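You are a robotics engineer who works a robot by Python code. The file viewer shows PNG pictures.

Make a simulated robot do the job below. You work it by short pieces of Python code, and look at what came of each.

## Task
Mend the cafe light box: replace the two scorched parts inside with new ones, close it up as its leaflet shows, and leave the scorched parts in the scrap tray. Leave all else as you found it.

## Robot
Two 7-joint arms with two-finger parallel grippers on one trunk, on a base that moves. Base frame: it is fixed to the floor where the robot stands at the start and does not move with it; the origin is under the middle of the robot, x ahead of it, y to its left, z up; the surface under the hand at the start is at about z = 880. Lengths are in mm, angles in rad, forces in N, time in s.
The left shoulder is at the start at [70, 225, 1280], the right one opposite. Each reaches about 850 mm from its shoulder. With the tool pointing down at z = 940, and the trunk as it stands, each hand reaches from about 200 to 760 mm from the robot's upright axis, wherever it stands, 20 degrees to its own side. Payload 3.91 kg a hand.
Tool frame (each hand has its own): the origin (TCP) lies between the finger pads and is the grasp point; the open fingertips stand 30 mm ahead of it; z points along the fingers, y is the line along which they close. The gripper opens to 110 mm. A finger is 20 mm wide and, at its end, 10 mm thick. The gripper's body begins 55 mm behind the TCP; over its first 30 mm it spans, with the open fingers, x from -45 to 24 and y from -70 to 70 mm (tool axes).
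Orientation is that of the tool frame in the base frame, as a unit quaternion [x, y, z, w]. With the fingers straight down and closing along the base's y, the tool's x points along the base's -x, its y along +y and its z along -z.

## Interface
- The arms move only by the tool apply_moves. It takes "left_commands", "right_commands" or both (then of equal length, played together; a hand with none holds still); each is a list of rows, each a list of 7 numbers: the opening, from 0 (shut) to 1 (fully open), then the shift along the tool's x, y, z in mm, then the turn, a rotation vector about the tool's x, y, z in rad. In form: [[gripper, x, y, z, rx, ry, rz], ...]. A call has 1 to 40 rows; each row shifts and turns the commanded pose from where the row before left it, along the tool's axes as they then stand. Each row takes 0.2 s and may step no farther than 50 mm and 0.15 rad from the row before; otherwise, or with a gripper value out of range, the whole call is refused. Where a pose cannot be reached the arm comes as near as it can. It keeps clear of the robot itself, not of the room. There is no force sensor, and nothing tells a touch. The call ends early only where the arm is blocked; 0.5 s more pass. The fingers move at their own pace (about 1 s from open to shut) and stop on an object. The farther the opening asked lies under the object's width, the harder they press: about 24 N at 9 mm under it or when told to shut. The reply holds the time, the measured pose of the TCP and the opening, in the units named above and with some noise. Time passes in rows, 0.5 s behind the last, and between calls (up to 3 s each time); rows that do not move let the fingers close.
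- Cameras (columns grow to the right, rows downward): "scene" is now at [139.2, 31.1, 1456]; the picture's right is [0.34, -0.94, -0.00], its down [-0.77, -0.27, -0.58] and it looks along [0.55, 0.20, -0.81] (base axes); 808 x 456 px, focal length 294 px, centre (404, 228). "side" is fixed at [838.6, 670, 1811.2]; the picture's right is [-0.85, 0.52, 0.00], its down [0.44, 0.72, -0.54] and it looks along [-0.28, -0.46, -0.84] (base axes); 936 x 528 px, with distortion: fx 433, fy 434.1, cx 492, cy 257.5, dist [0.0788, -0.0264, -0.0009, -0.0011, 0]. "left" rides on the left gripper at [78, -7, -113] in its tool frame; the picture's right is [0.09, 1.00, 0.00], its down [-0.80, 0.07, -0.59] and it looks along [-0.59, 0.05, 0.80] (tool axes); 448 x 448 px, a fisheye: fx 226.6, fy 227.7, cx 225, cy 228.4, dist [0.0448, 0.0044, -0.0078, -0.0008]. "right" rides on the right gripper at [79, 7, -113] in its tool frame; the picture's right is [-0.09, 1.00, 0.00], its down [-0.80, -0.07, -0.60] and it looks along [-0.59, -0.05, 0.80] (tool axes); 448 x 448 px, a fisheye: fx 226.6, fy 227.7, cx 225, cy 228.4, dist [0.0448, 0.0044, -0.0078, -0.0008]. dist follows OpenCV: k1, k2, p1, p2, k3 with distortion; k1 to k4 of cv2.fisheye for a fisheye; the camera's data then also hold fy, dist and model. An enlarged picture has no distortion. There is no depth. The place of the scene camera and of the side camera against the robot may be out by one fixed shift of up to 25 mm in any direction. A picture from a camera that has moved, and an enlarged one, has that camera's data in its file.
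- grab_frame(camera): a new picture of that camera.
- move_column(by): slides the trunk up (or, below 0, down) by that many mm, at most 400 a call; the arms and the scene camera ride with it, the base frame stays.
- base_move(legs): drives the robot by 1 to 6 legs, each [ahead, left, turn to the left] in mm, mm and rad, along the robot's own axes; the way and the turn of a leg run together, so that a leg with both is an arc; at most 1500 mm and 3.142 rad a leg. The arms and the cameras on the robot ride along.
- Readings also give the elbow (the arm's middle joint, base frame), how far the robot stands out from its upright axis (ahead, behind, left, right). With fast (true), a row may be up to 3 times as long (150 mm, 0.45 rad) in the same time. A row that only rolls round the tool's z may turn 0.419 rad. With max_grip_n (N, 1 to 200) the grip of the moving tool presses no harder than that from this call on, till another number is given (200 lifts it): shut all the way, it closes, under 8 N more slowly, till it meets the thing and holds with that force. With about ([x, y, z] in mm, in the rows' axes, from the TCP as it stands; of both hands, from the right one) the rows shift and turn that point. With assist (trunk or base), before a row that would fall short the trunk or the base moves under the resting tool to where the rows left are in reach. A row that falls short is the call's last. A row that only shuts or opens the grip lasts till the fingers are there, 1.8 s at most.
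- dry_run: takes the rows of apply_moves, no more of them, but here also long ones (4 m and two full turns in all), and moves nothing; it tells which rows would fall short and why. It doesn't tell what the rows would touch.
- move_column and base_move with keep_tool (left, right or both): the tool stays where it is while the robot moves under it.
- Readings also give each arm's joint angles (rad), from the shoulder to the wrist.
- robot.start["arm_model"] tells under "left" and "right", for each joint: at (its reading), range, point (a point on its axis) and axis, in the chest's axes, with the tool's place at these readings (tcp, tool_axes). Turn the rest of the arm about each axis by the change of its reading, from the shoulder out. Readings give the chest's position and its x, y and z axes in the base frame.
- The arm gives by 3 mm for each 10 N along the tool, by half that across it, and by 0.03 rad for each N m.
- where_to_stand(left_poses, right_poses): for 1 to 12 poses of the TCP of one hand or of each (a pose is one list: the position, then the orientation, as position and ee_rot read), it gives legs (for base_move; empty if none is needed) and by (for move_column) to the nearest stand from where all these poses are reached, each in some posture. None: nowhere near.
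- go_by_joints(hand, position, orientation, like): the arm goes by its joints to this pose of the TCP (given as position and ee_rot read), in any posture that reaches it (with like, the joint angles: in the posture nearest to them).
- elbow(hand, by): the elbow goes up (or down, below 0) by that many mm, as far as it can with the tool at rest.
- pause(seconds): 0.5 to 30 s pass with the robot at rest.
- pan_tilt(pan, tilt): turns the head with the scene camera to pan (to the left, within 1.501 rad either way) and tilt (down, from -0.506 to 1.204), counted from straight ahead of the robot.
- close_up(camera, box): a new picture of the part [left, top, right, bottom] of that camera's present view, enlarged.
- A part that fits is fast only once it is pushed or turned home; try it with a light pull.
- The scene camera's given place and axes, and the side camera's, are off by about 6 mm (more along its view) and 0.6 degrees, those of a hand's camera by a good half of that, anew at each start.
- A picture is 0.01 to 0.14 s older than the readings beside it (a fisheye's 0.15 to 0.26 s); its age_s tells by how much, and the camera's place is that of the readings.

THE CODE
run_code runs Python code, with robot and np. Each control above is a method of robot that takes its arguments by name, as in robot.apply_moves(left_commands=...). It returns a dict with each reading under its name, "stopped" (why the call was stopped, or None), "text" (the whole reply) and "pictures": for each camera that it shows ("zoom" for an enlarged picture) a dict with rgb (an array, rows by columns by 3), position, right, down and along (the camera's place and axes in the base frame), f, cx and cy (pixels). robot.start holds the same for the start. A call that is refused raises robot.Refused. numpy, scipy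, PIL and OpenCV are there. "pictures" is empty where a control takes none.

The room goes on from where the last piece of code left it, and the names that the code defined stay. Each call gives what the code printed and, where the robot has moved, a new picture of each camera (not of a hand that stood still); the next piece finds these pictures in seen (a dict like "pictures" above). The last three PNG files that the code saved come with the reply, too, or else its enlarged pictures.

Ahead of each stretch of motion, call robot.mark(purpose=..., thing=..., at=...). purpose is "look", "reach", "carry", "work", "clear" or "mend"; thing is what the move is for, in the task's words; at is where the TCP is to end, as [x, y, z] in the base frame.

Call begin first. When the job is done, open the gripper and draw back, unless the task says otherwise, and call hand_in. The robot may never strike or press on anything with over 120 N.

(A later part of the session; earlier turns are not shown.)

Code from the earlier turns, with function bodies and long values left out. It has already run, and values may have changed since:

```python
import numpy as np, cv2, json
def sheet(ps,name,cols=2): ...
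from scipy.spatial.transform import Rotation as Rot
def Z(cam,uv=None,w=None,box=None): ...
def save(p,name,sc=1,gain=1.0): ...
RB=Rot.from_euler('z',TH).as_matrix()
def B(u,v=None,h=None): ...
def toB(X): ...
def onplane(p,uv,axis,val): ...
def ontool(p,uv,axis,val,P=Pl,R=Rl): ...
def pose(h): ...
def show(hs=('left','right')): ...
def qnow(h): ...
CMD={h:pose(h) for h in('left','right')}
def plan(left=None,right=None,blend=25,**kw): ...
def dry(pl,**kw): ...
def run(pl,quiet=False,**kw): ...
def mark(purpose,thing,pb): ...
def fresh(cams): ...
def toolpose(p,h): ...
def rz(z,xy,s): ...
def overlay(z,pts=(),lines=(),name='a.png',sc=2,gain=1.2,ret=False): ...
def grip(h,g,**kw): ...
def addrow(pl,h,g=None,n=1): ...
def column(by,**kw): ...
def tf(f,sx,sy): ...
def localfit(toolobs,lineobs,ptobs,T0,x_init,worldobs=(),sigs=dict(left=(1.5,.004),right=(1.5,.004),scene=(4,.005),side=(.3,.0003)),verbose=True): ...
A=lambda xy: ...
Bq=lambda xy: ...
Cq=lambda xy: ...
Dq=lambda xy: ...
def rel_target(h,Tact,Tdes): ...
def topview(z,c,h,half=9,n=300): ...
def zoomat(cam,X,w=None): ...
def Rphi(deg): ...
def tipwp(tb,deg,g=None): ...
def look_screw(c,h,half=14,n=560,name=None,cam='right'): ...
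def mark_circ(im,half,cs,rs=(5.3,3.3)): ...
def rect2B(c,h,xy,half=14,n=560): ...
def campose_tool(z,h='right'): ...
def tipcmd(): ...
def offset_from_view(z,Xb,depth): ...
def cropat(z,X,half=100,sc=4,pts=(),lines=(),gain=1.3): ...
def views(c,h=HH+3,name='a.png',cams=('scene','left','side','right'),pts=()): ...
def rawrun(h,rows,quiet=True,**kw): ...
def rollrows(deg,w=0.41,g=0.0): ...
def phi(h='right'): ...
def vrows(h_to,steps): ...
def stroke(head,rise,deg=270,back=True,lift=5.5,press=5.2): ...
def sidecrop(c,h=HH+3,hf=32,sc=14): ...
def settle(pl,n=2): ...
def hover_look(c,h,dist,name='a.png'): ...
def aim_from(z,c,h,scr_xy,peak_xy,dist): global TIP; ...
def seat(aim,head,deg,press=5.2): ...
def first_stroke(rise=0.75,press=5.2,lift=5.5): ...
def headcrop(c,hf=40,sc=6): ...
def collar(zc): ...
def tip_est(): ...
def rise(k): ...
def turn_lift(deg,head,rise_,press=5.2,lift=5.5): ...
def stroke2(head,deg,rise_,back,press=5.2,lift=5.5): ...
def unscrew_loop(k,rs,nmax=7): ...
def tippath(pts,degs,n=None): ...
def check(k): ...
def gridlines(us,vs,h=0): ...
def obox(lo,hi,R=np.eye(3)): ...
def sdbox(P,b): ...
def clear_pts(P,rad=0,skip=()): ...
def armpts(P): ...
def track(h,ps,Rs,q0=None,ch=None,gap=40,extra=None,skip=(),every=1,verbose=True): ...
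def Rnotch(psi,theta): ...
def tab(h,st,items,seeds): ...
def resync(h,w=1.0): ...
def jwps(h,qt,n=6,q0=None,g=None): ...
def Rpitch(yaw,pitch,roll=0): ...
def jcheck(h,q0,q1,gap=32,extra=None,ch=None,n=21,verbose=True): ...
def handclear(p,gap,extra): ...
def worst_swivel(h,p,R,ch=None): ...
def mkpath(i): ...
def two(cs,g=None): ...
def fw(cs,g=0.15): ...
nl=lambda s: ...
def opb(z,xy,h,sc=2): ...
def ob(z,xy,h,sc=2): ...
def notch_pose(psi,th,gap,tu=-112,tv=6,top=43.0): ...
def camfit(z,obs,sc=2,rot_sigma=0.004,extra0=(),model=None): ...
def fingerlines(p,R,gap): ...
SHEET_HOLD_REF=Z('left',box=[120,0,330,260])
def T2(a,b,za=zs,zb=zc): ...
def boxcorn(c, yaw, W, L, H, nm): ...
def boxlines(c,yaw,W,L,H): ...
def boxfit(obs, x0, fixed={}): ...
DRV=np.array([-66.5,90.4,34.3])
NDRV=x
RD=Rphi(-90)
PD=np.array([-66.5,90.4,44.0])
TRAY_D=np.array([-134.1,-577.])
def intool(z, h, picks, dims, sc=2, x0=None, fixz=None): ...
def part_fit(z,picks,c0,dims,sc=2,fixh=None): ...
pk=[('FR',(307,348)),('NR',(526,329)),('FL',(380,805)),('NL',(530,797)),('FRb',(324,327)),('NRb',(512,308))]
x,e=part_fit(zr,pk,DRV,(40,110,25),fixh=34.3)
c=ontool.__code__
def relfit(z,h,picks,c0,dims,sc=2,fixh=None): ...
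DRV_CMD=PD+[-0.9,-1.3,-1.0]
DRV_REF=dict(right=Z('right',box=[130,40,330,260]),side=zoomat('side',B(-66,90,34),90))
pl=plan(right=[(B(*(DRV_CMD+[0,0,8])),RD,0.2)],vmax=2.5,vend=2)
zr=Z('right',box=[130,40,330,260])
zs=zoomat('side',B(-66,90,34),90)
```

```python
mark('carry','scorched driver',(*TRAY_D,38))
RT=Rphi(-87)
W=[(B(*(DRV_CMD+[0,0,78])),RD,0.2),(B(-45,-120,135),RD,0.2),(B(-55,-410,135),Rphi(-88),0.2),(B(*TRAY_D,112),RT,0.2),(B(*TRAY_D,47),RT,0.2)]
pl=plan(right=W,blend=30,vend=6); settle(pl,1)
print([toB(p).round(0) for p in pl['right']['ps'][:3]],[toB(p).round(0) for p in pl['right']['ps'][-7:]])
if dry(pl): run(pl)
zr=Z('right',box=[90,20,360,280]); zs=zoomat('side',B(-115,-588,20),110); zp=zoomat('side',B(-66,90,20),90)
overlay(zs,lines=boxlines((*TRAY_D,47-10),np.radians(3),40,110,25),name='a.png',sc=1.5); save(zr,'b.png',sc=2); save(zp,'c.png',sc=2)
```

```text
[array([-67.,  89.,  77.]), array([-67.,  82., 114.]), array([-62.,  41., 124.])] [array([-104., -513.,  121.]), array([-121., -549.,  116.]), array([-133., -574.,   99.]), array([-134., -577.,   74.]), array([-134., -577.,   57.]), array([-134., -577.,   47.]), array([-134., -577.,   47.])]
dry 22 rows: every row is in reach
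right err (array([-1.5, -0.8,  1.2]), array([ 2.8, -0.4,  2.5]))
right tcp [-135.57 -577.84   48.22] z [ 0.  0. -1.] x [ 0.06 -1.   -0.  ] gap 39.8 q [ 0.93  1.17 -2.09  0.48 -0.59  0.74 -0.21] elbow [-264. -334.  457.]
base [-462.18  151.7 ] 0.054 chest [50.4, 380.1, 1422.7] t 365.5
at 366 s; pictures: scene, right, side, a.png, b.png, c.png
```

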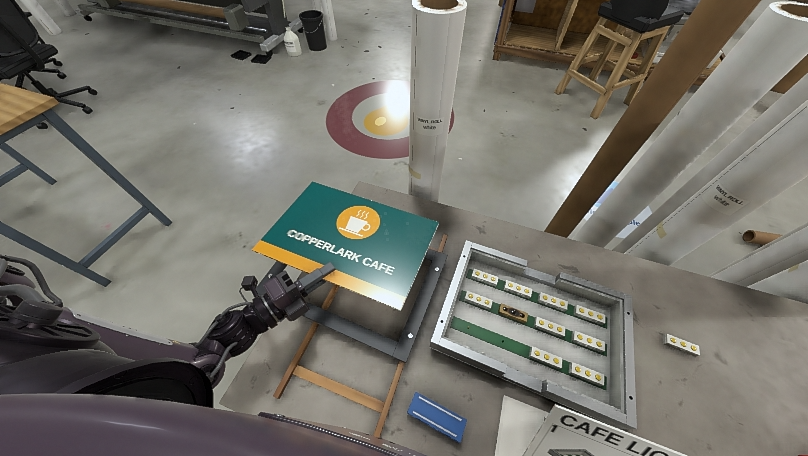

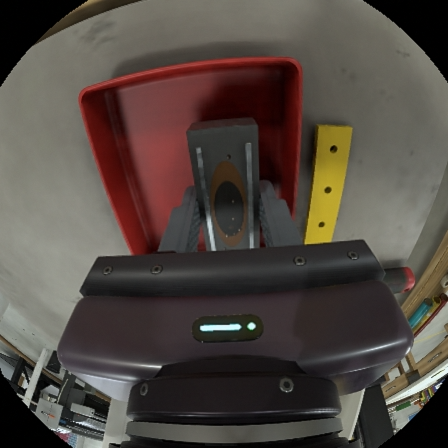

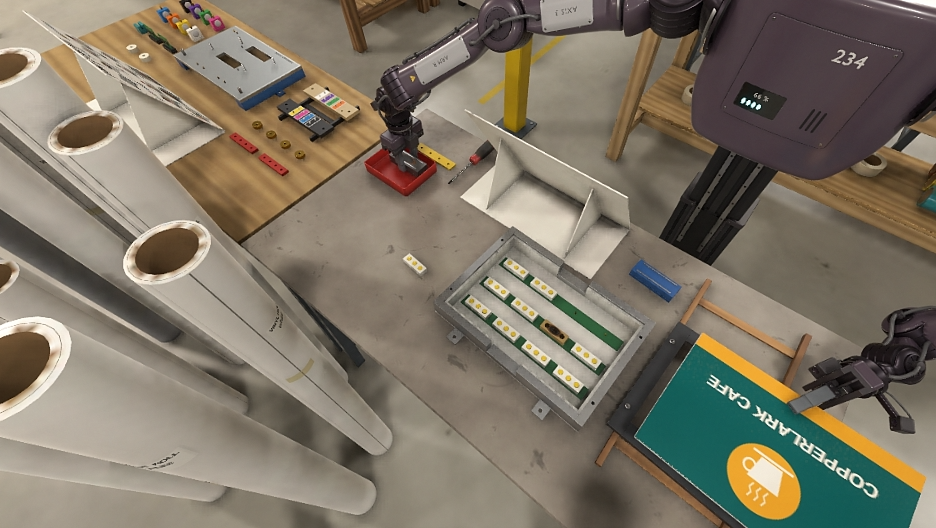

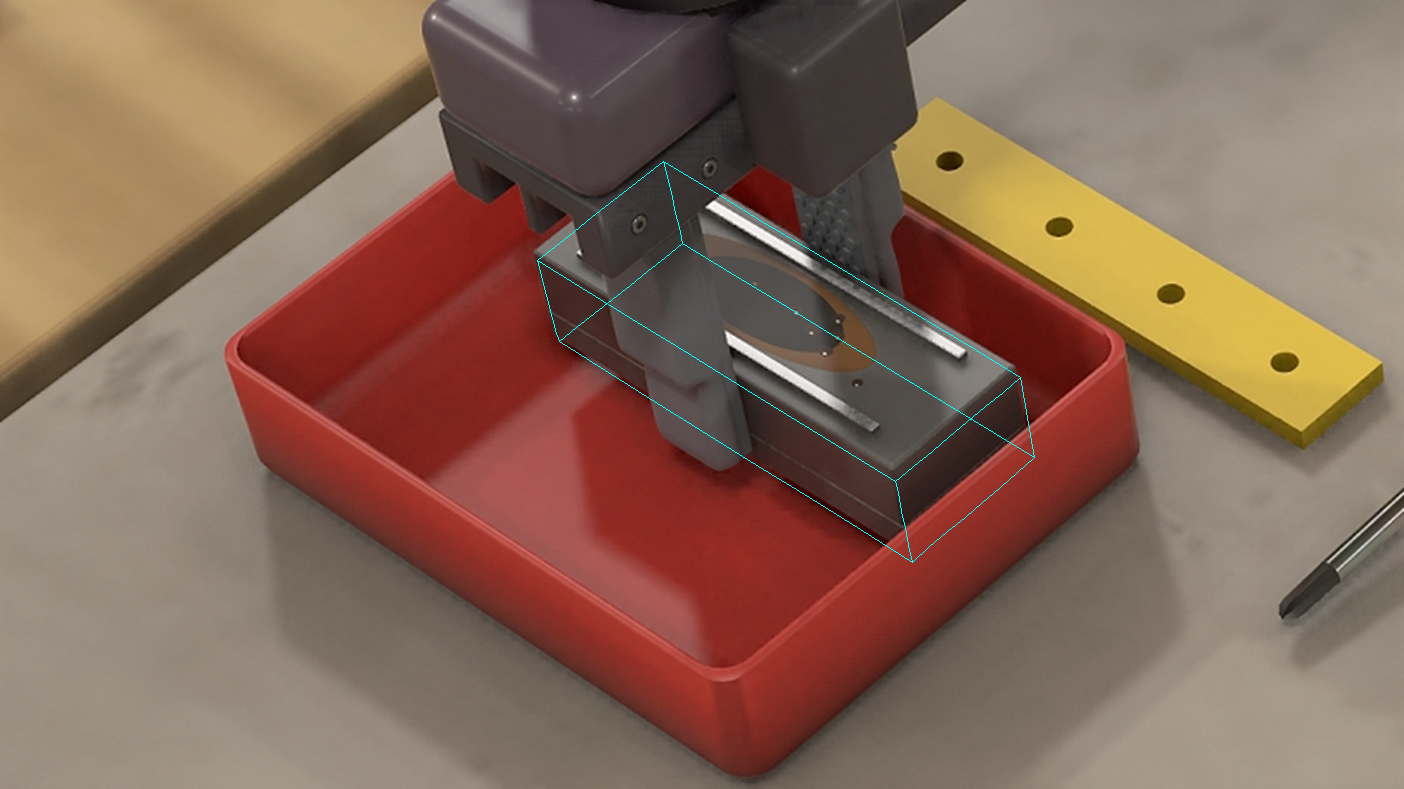

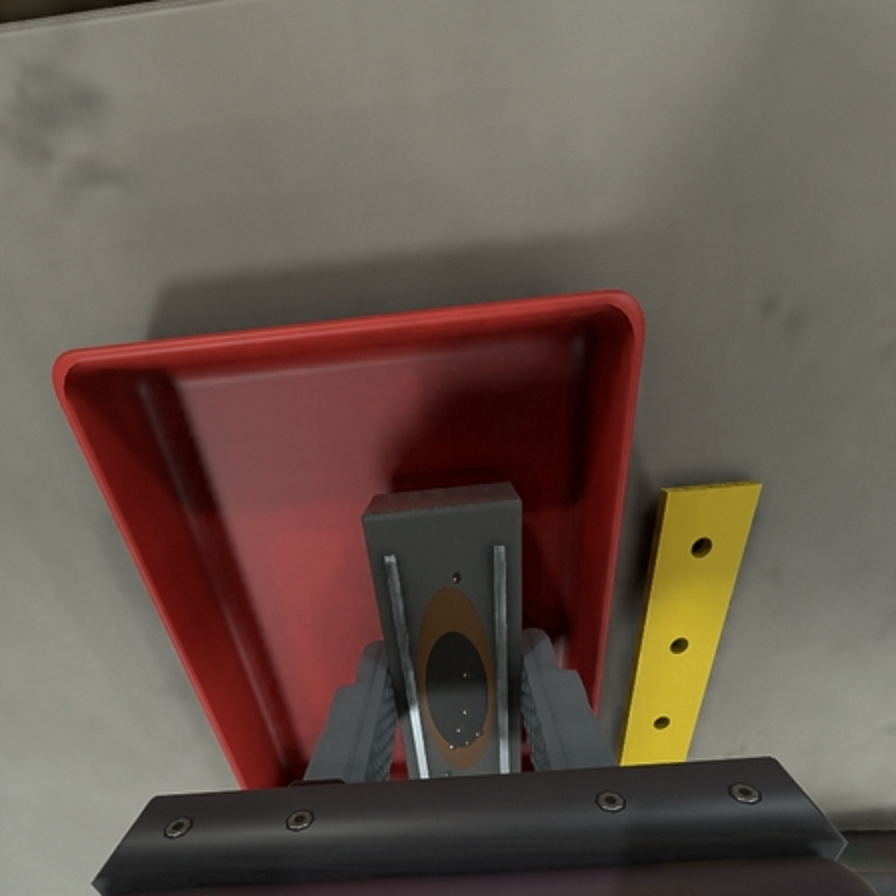

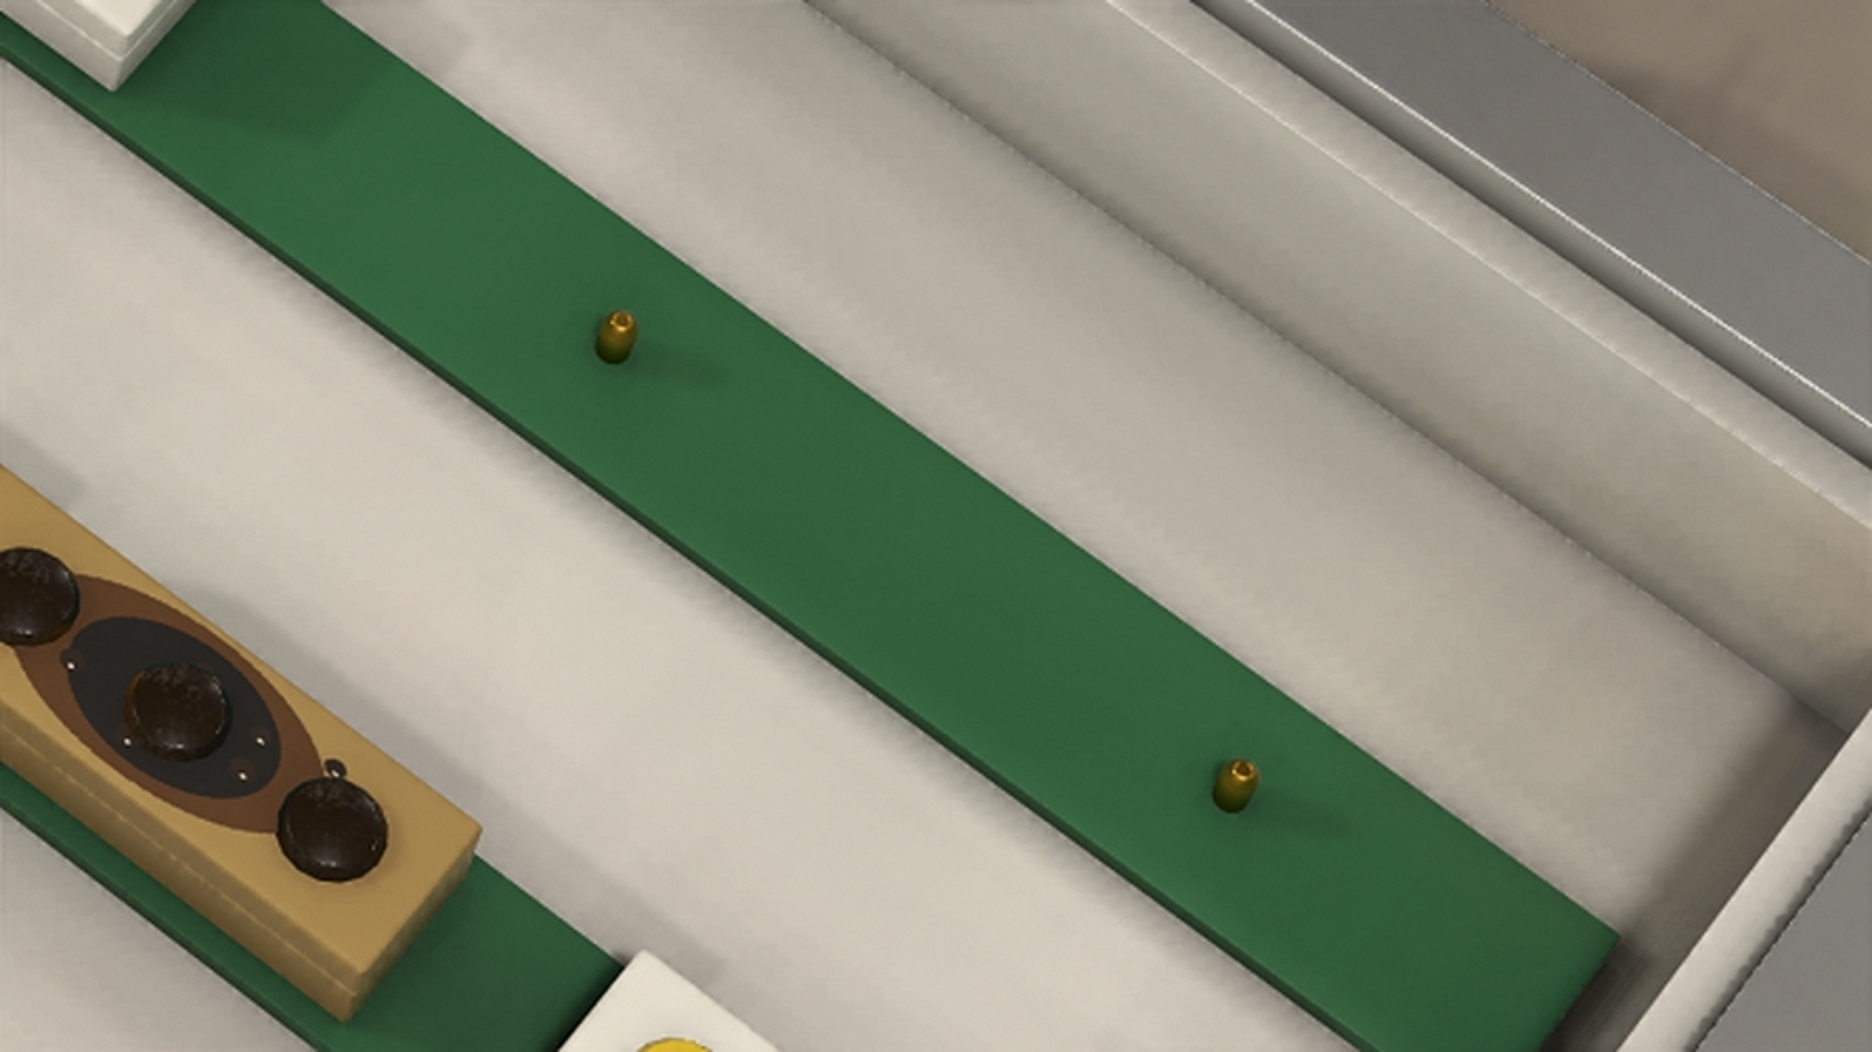

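```python
PEGS_D=[onplane(zp,np.array(xy)/2,2,9.5) for xy in [(614,348),(1233,796)]]; print(PEGS_D,np.mean(PEGS_D,0))
TD=np.array([TRAY_D[0]+1,TRAY_D[1],36.3])
pl=plan(right=[(B(*TD),RT,0.2)],vmax=5,vend=2.5); run(pl)
mark('clear','scorched driver',TD+[0,0,80])
grip('right',0.425); show(('right',))
RND=Rphi(-90-3.2); PND=np.array([-260.4,142.6,35.0])
W=[(B(*(TD+[0,0,78])),RT,0.425),(B(-55,-410,140),Rphi(-88),0.5),(B(-50,-40,150),RD,0.5),(B(-120,140,150),RND,0.5),(B(*(PND+[0,2,100])),RND,0.5),(B(*(PND+[0,0,40])),RND,0.5)]
pl=plan(right=W,blend=35,vend=8); settle(pl,1); dry(pl)
pl2=plan(right=W+[(B(*PND),RND,0.5)],blend=35,vend=8); dry(pl2)
o=track('right',pl2['right']['ps'],pl2['right']['Rs'],gap=55,every=2,skip=('box','tray','blue','table'))
zs=zoomat('side',B(-115,-588,20),110); save(zs,'a.png',sc=1.5)
```

```text
[array([-66.29,  50.43,   9.5 ]), array([-66.29, 130.84,   9.5 ])] [-66.29  90.63   9.5 ]
right err (array([-0. , -0.8,  2.9]), array([-4. ,  1.9,  0.8]))
right tcp [-133.13 -577.77   39.22] z [-0. -0. -1.] x [ 0.05 -1.    0.  ] gap 39.8 q [ 0.88  1.12 -2.09  0.41 -0.55  0.77 -0.17] elbow [-257. -325.  441.]
base [-462.18  151.7 ] 0.054 chest [50.6, 381.1, 1424.0] t 366.5
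right tcp [-132.45 -577.25   37.92] z [-0. -0. -1.] x [ 0.05 -1.    0.  ] gap 46.6 q [ 0.88  1.12 -2.09  0.41 -0.56  0.76 -0.17] elbow [-257. -325.  441.]
base [-462.18  151.7 ] 0.054 chest [51.0, 379.0, 1422.8] t 367.3
dry 26 rows: every row is in reach
dry 26 rows: every row is in reach
0 0.0 0.48 [ 0.98  1.2  -2.05  0.52 -0.7   0.68 -0.29] [-264. -339.  467.] arm (78, 'board') hand (38, 'strip')
2 0.0 0.46 [ 1.24  1.42 -1.89  0.89 -1.    0.35 -0.41] [-305. -362.  517.] arm (107, 'board') hand (95, 'strip')
4 0.0 0.39 [ 1.3   1.47 -1.81  1.2  -1.08  0.15 -0.22] [-317. -365.  526.] arm (81, 'board') hand (73, 'board')
6 0.0 0.34 [ 1.35  1.46 -1.8   1.45 -1.12  0.03  0.02] [-313. -365.  528.] arm (93, 'board') hand (82, 'board')
8 0.0 0.33 [ 1.39  1.43 -1.83  1.69 -1.14 -0.08  0.28] [-302. -362.  528.] arm (98, 'board') hand (86, 'board')
10 0.0 0.32 [ 1.48  1.3  -1.92  1.85 -1.15 -0.14  0.56] [-266. -350.  528.] arm (104, 'board') hand (90, 'board')
12 0.0 0.33 [ 1.56  1.09 -2.02  1.93 -1.14 -0.17  0.86] [-209. -320.  533.] arm (109, 'board') hand (94, 'board')
14 0.0 0.35 [ 1.6   0.82 -2.08  1.96 -1.11 -0.16  1.16] [-149. -266.  541.] arm (108, 'board') hand (92, 'board')
16 0.0 0.38 [ 1.62  0.54 -2.1   1.99 -1.09 -0.16  1.48] [-105. -197.  547.] arm (87, 'board') hand (65, 'board')
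18 0.0 0.4 [ 1.63  0.25 -2.1   1.97 -1.07 -0.14  1.77] [ -80. -114.  552.] arm (96, 'board') hand (48, 'board')
20 0.0 0.39 [ 1.59  0.11 -2.13  2.12 -1.08 -0.26  2.04] [-77. -72. 538.] arm (77, 'board') hand (17, 'board')
22 0.0 0.37 [ 1.38  0.05 -2.18  2.07 -1.1  -0.45  2.08] [-86. -54. 477.] arm (72, 'board') hand (17, 'board')
24 0.0 0.37 [ 1.18  0.13 -2.16  1.92 -1.09 -0.57  1.88] [-104.  -78.  421.] arm (52, 'board') hand (18, 'board')
25 0.0 0.37 [ 1.12  0.15 -2.13  1.89 -1.09 -0.61  1.82] [-112.  -86.  406.] arm (39, 'board') hand (19, 'board')
at 367 s; pictures: scene, right, side, a.png
```

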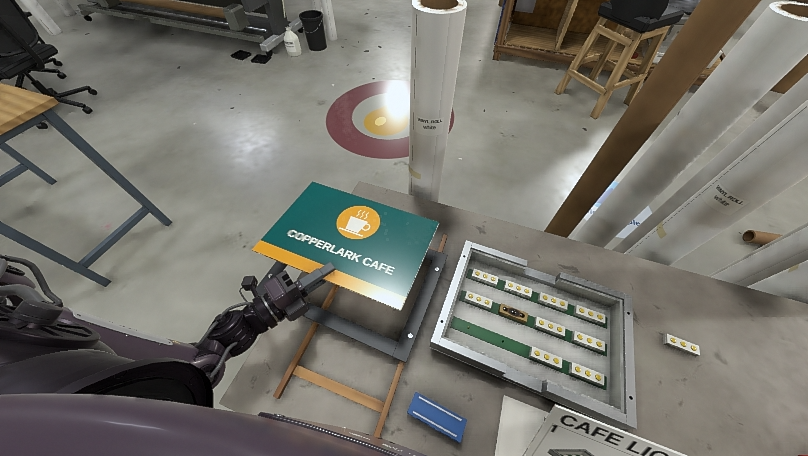

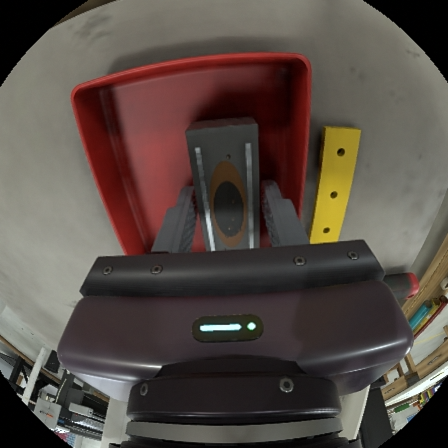

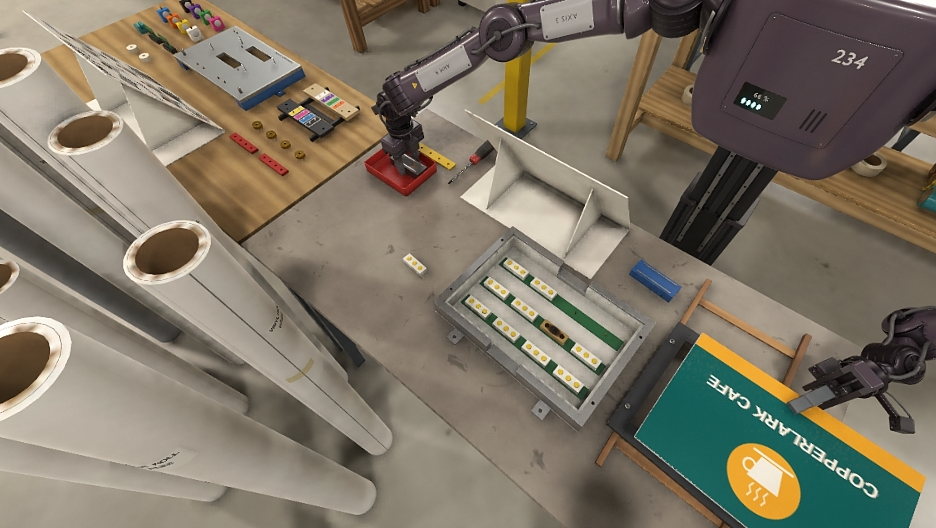

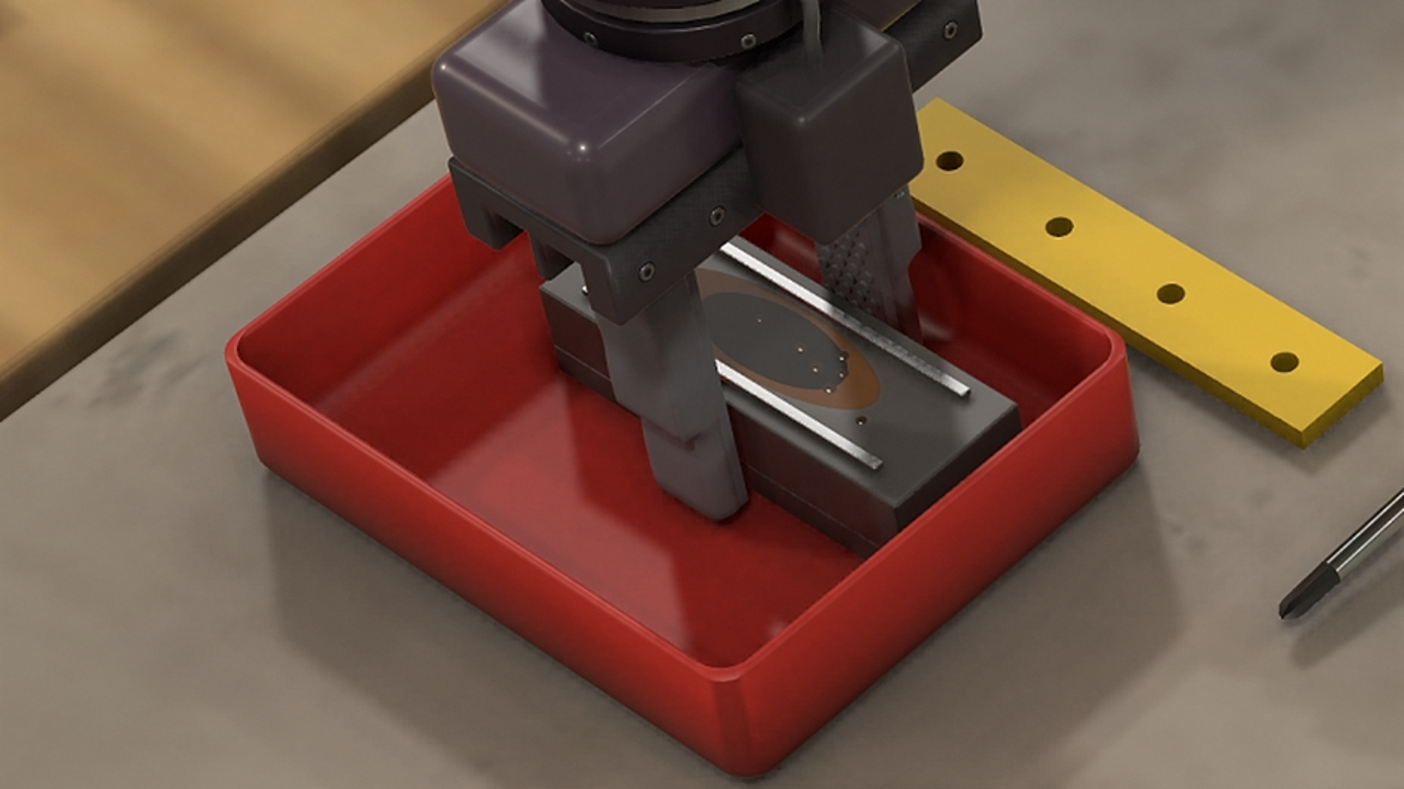

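```python
W=[(B(*(TD+[0,0,78])),RT,0.425),(B(-55,-410,140),Rphi(-88),0.5),(B(-50,-40,150),RD,0.5),(B(-105,158,150),RND,0.5),(B(*(PND+[0,10,105])),RND,0.5),(B(*(PND+[0,0,42])),RND,0.5)]
pl=plan(right=W,blend=35,vend=8); settle(pl,1)
mark('reach','new driver',PND)
if dry(pl): run(pl)
o=track('right',[CMD['right'][0],B(*PND)],[RND,RND],gap=55,skip=('box','tray','blue','table'))
zr=Z('right',box=[130,60,330,260]); overlay(zr,lines=boxlines(NDRV[:3],NDRV[3],40,110,25),name='a.png',sc=2,gain=1.3)
sheet([SHEET_HOLD_REF,Z('left',box=[120,0,330,260])],'b.png')
```

```text
dry 27 rows: every row is in reach
right err (array([0.1, 0.1, 0.2]), array([ 1.1, -1.6,  3.4]))
right tcp [-260.27  142.65   77.22] z [ 0.  0. -1.] x [-0.05 -1.   -0.  ] gap 54.7 q [ 1.26  0.12 -2.14  2.03 -1.15 -0.54  1.99] elbow [-95. -75. 445.]
base [-462.18  151.7 ] 0.054 chest [50.2, 383.7, 1423.8] t 373.7
0 0.0 0.34 [ 1.28  0.11 -2.15  2.02 -1.12 -0.53  1.99] [-93. -69. 448.] arm (68, 'board') hand (17, 'board')
1 0.0 0.39 [ 1.13  0.16 -2.15  1.89 -1.07 -0.61  1.82] [-110.  -83.  410.] arm (41, 'board') hand (19, 'board')
at 374 s; pictures: scene, right, side, a.png, b.png
```

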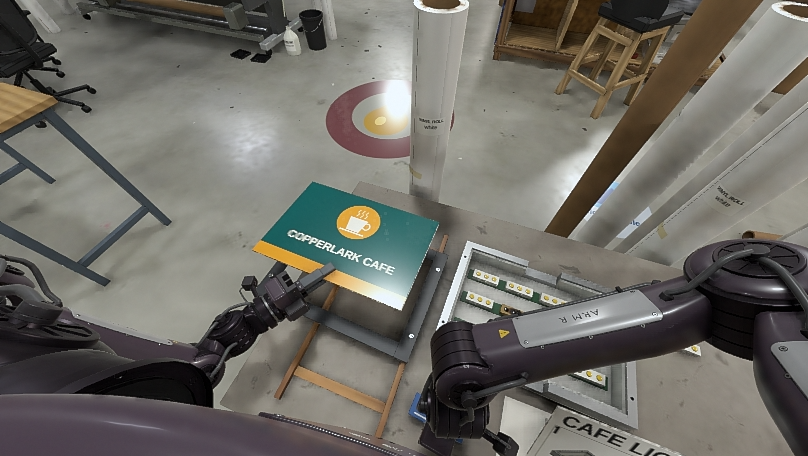

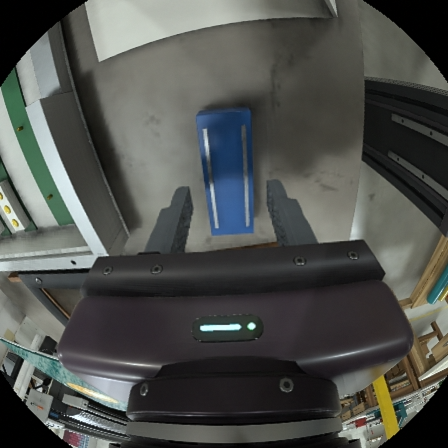

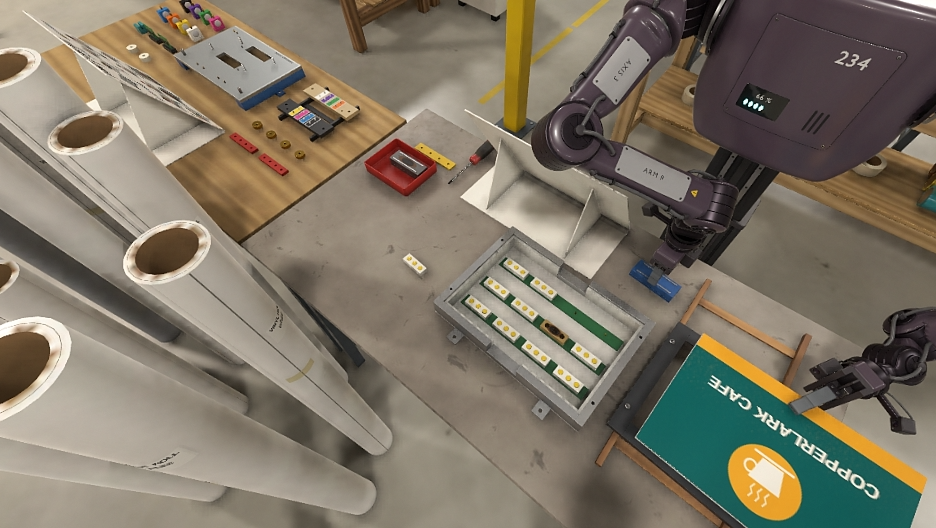

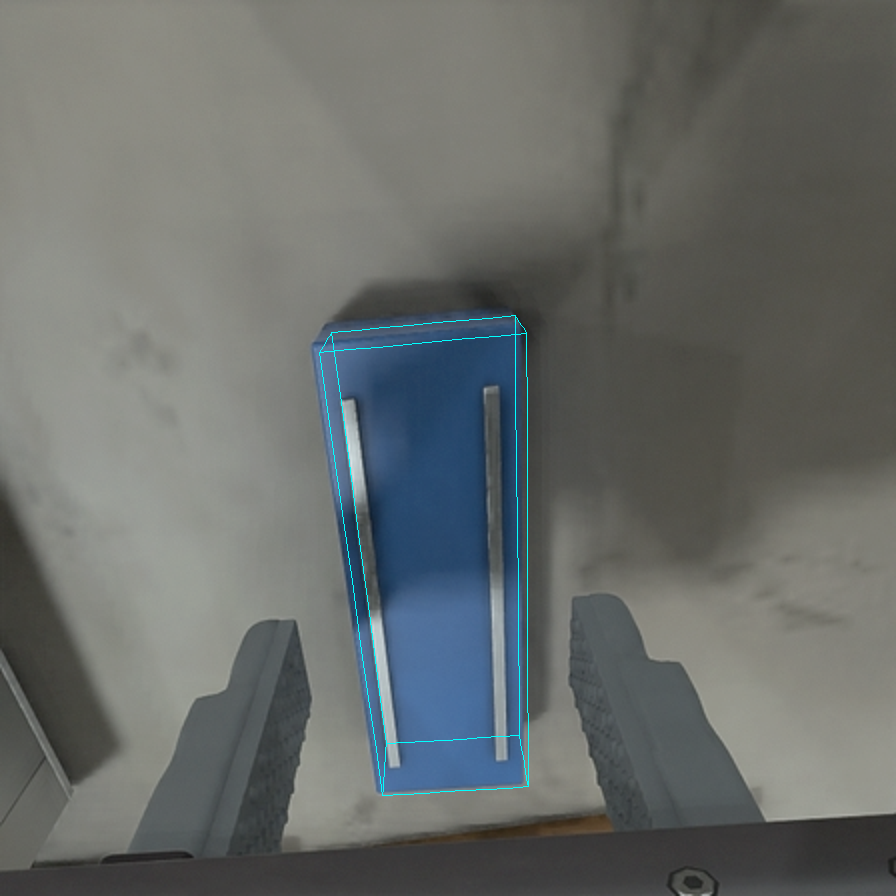

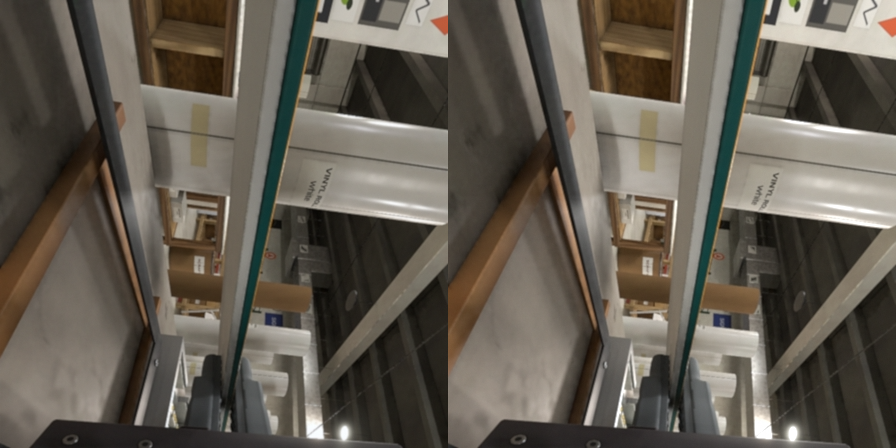

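```python
pk=[('FR',(313,344)),('NR',(526,325)),('FL',(378,794)),('NL',(529,785)),('FRb',(327,323)),('NRb',(512,306))]
t,yaw,x=relfit(zr,'right',pk,NDRV[:3],(40,110,25))
# wanted in tool: (0,0,9.7)
d=RB.T@RND@(t-np.array([0,0,9.7])); print('move',d)
tgt=toB(CMD['right'][0])+d; tgt[2]=np.clip(tgt[2],33.0,36.0); print(tgt)
pl=plan(right=[(B(*tgt),RND,0.5)],vmax=14,vend=5); run(pl)
grip('right',0.2); show(('right',)); ND_CMD=tgt.copy()
zr=Z('right',box=[130,40,330,260]); sheet([DRV_REF['right'],zr],'a.png')
def blend2(a,b,name,sc=2,gain=1.0):
    from PIL import Image
    im=(0.5*a['rgb'].astype(float)+0.5*b['rgb'].astype(float))*gain
    Image.fromarray(np.clip(im,0,255).astype(np.uint8)).resize((im.shape[1]*sc,im.shape[0]*sc),Image.BICUBIC).save(name)
save(zr,'b.png',sc=2,gain=1.4)
```

```text
part in box [-259.6  140.8   27.5] -3.24 rms 0.55 | in tool [ 1.33  1.12 51.43] yaw 0.27 | tcp by cam [-258.6  142.1   78.9]
move [ -1.19  -1.27 -41.73]
[-261.59  141.33   35.27]
right err (array([ 0. , -0.1,  1.4]), array([ 1.1, -1.6,  4.7]))
right tcp [-261.55  141.27   36.72] z [ 0.  0. -1.] x [-0.05 -1.   -0.  ] gap 54.7 q [ 1.19  0.12 -2.2   1.92 -1.04 -0.59  1.87] elbow [-106.  -76.  423.]
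base [-462.18  151.7 ] 0.054 chest [50.2, 383.8, 1423.8] t 374.8
right tcp [-260.6   141.29   36.92] z [ 0.  0. -1.] x [-0.05 -1.    0.  ] gap 39.6 q [ 1.19  0.12 -2.2   1.92 -1.04 -0.58  1.87] elbow [-105.  -74.  424.]
base [-462.18  151.7 ] 0.054 chest [50.1, 383.8, 1423.8] t 375.8
at 376 s; pictures: scene, right, side, a.png, b.png
```

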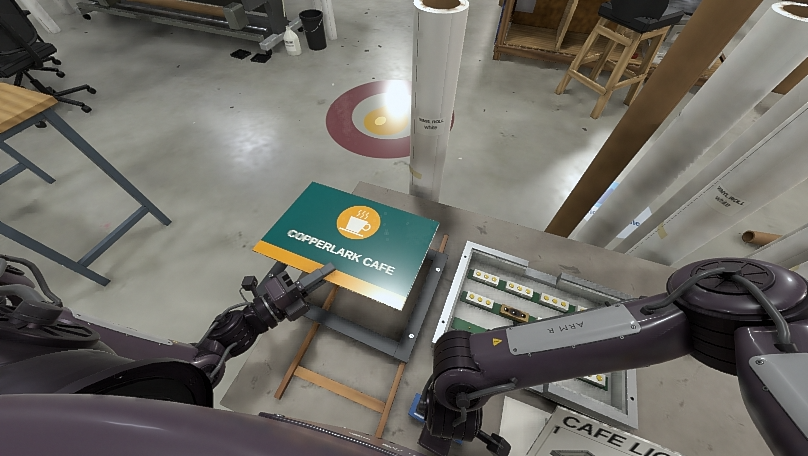

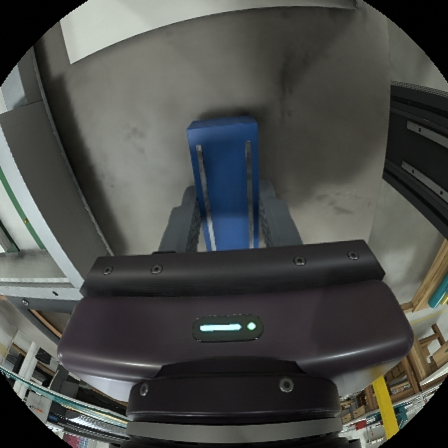

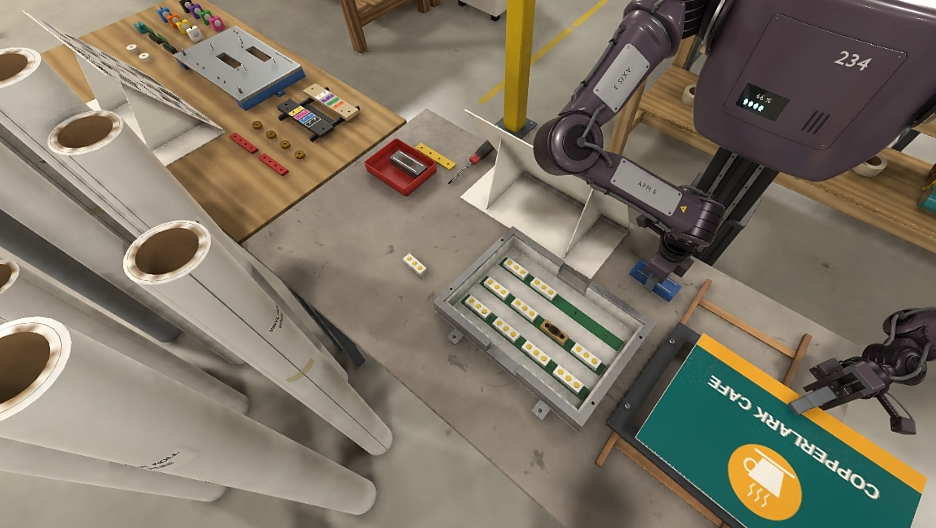

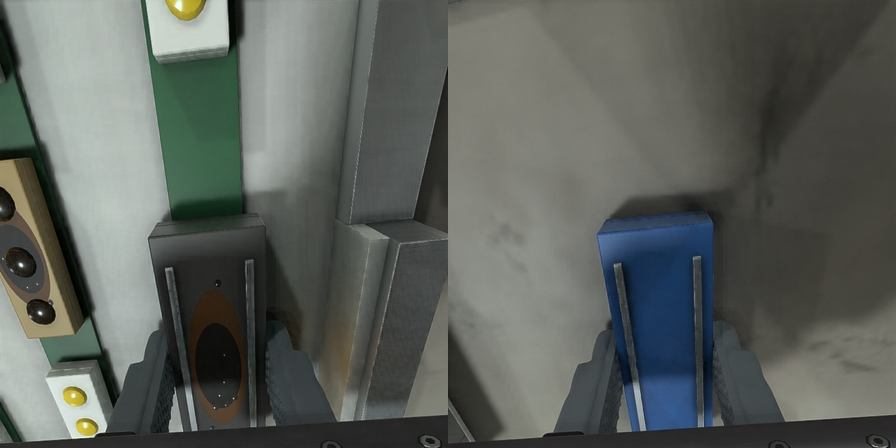

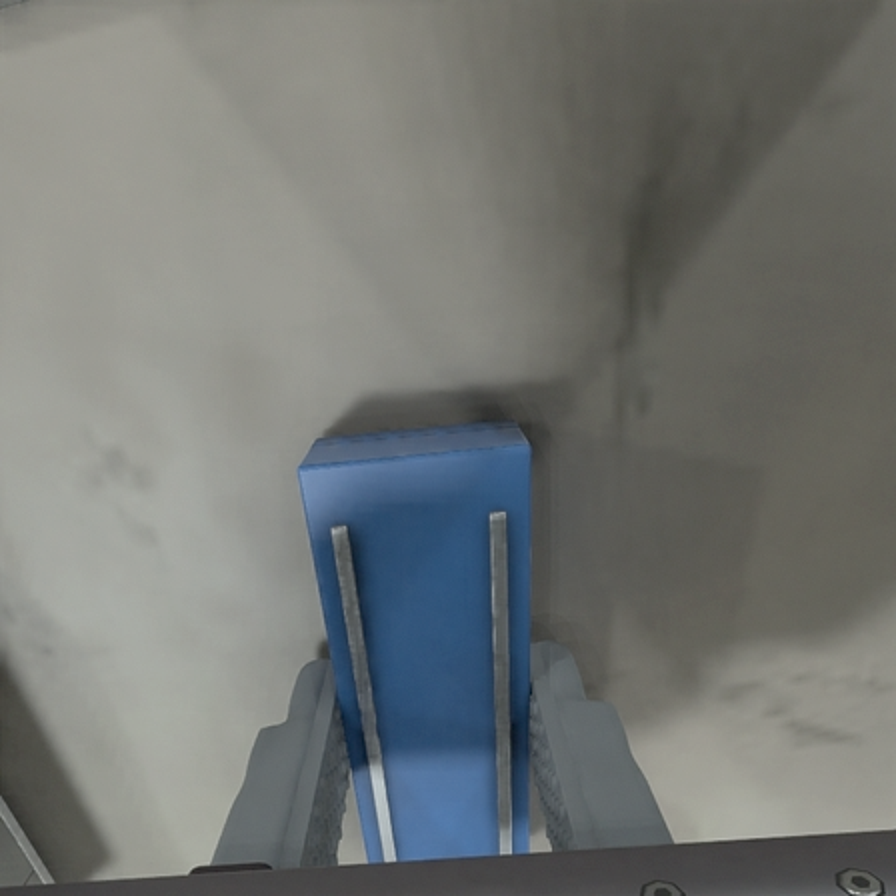

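```python
SEAT_D=DRV_CMD+[0,1.0,1.5]
mark('carry','new driver',SEAT_D)
W=[(B(*(ND_CMD+[0,4,80])),RND,0.2),(B(-150,146,118),Rphi(-91),0.2),(B(*(SEAT_D+[0,0,62])),RD,0.2),(B(*(SEAT_D+[0,0,10])),RD,0.2)]
pl=plan(right=W,blend=22,vmax=34,vend=5); settle(pl,2)
print([toB(p).round(0) for p in pl['right']['ps']])
if dry(pl): run(pl)
zr=Z('right',box=[130,40,330,260]); zs=zoomat('side',B(-66,90,34),90)
overlay(zs,lines=boxlines(DRV+[0,0,10],0,40,110,25),name='a.png',sc=2,gain=1.3); save(zr,'b.png',sc=2,gain=1.4)
```

```text
[array([-262.,  143.,   60.]), array([-262.,  144.,   92.]), array([-244.,  145.,  115.]), array([-212.,  146.,  116.]), array([-180.,  146.,  117.]), array([-149.,  142.,  117.]), array([-121.,  127.,  114.]), array([-95., 109., 110.]), array([-72.,  93., 101.]), array([-67.,  90.,  79.]), array([-67.,  90.,  63.]), array([-67.,  90.,  54.]), array([-67.,  90.,  54.]), array([-67.,  90.,  54.])]
dry 14 rows: every row is in reach
right err (array([-1. ,  1. , -0.1]), array([-3.2, -2.4, -1.2]))
right tcp [-68.41  91.06  54.42] z [ 0. -0. -1.] x [-0. -1.  0.] gap 39.6 q [ 1.38  0.38 -2.12  1.67 -0.97 -0.24  1.33] elbow [ -98. -151.  480.]
base [-462.18  151.7 ] 0.054 chest [50.9, 383.7, 1422.2] t 378.9
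at 379 s; pictures: scene, right, side, a.png, b.png
```

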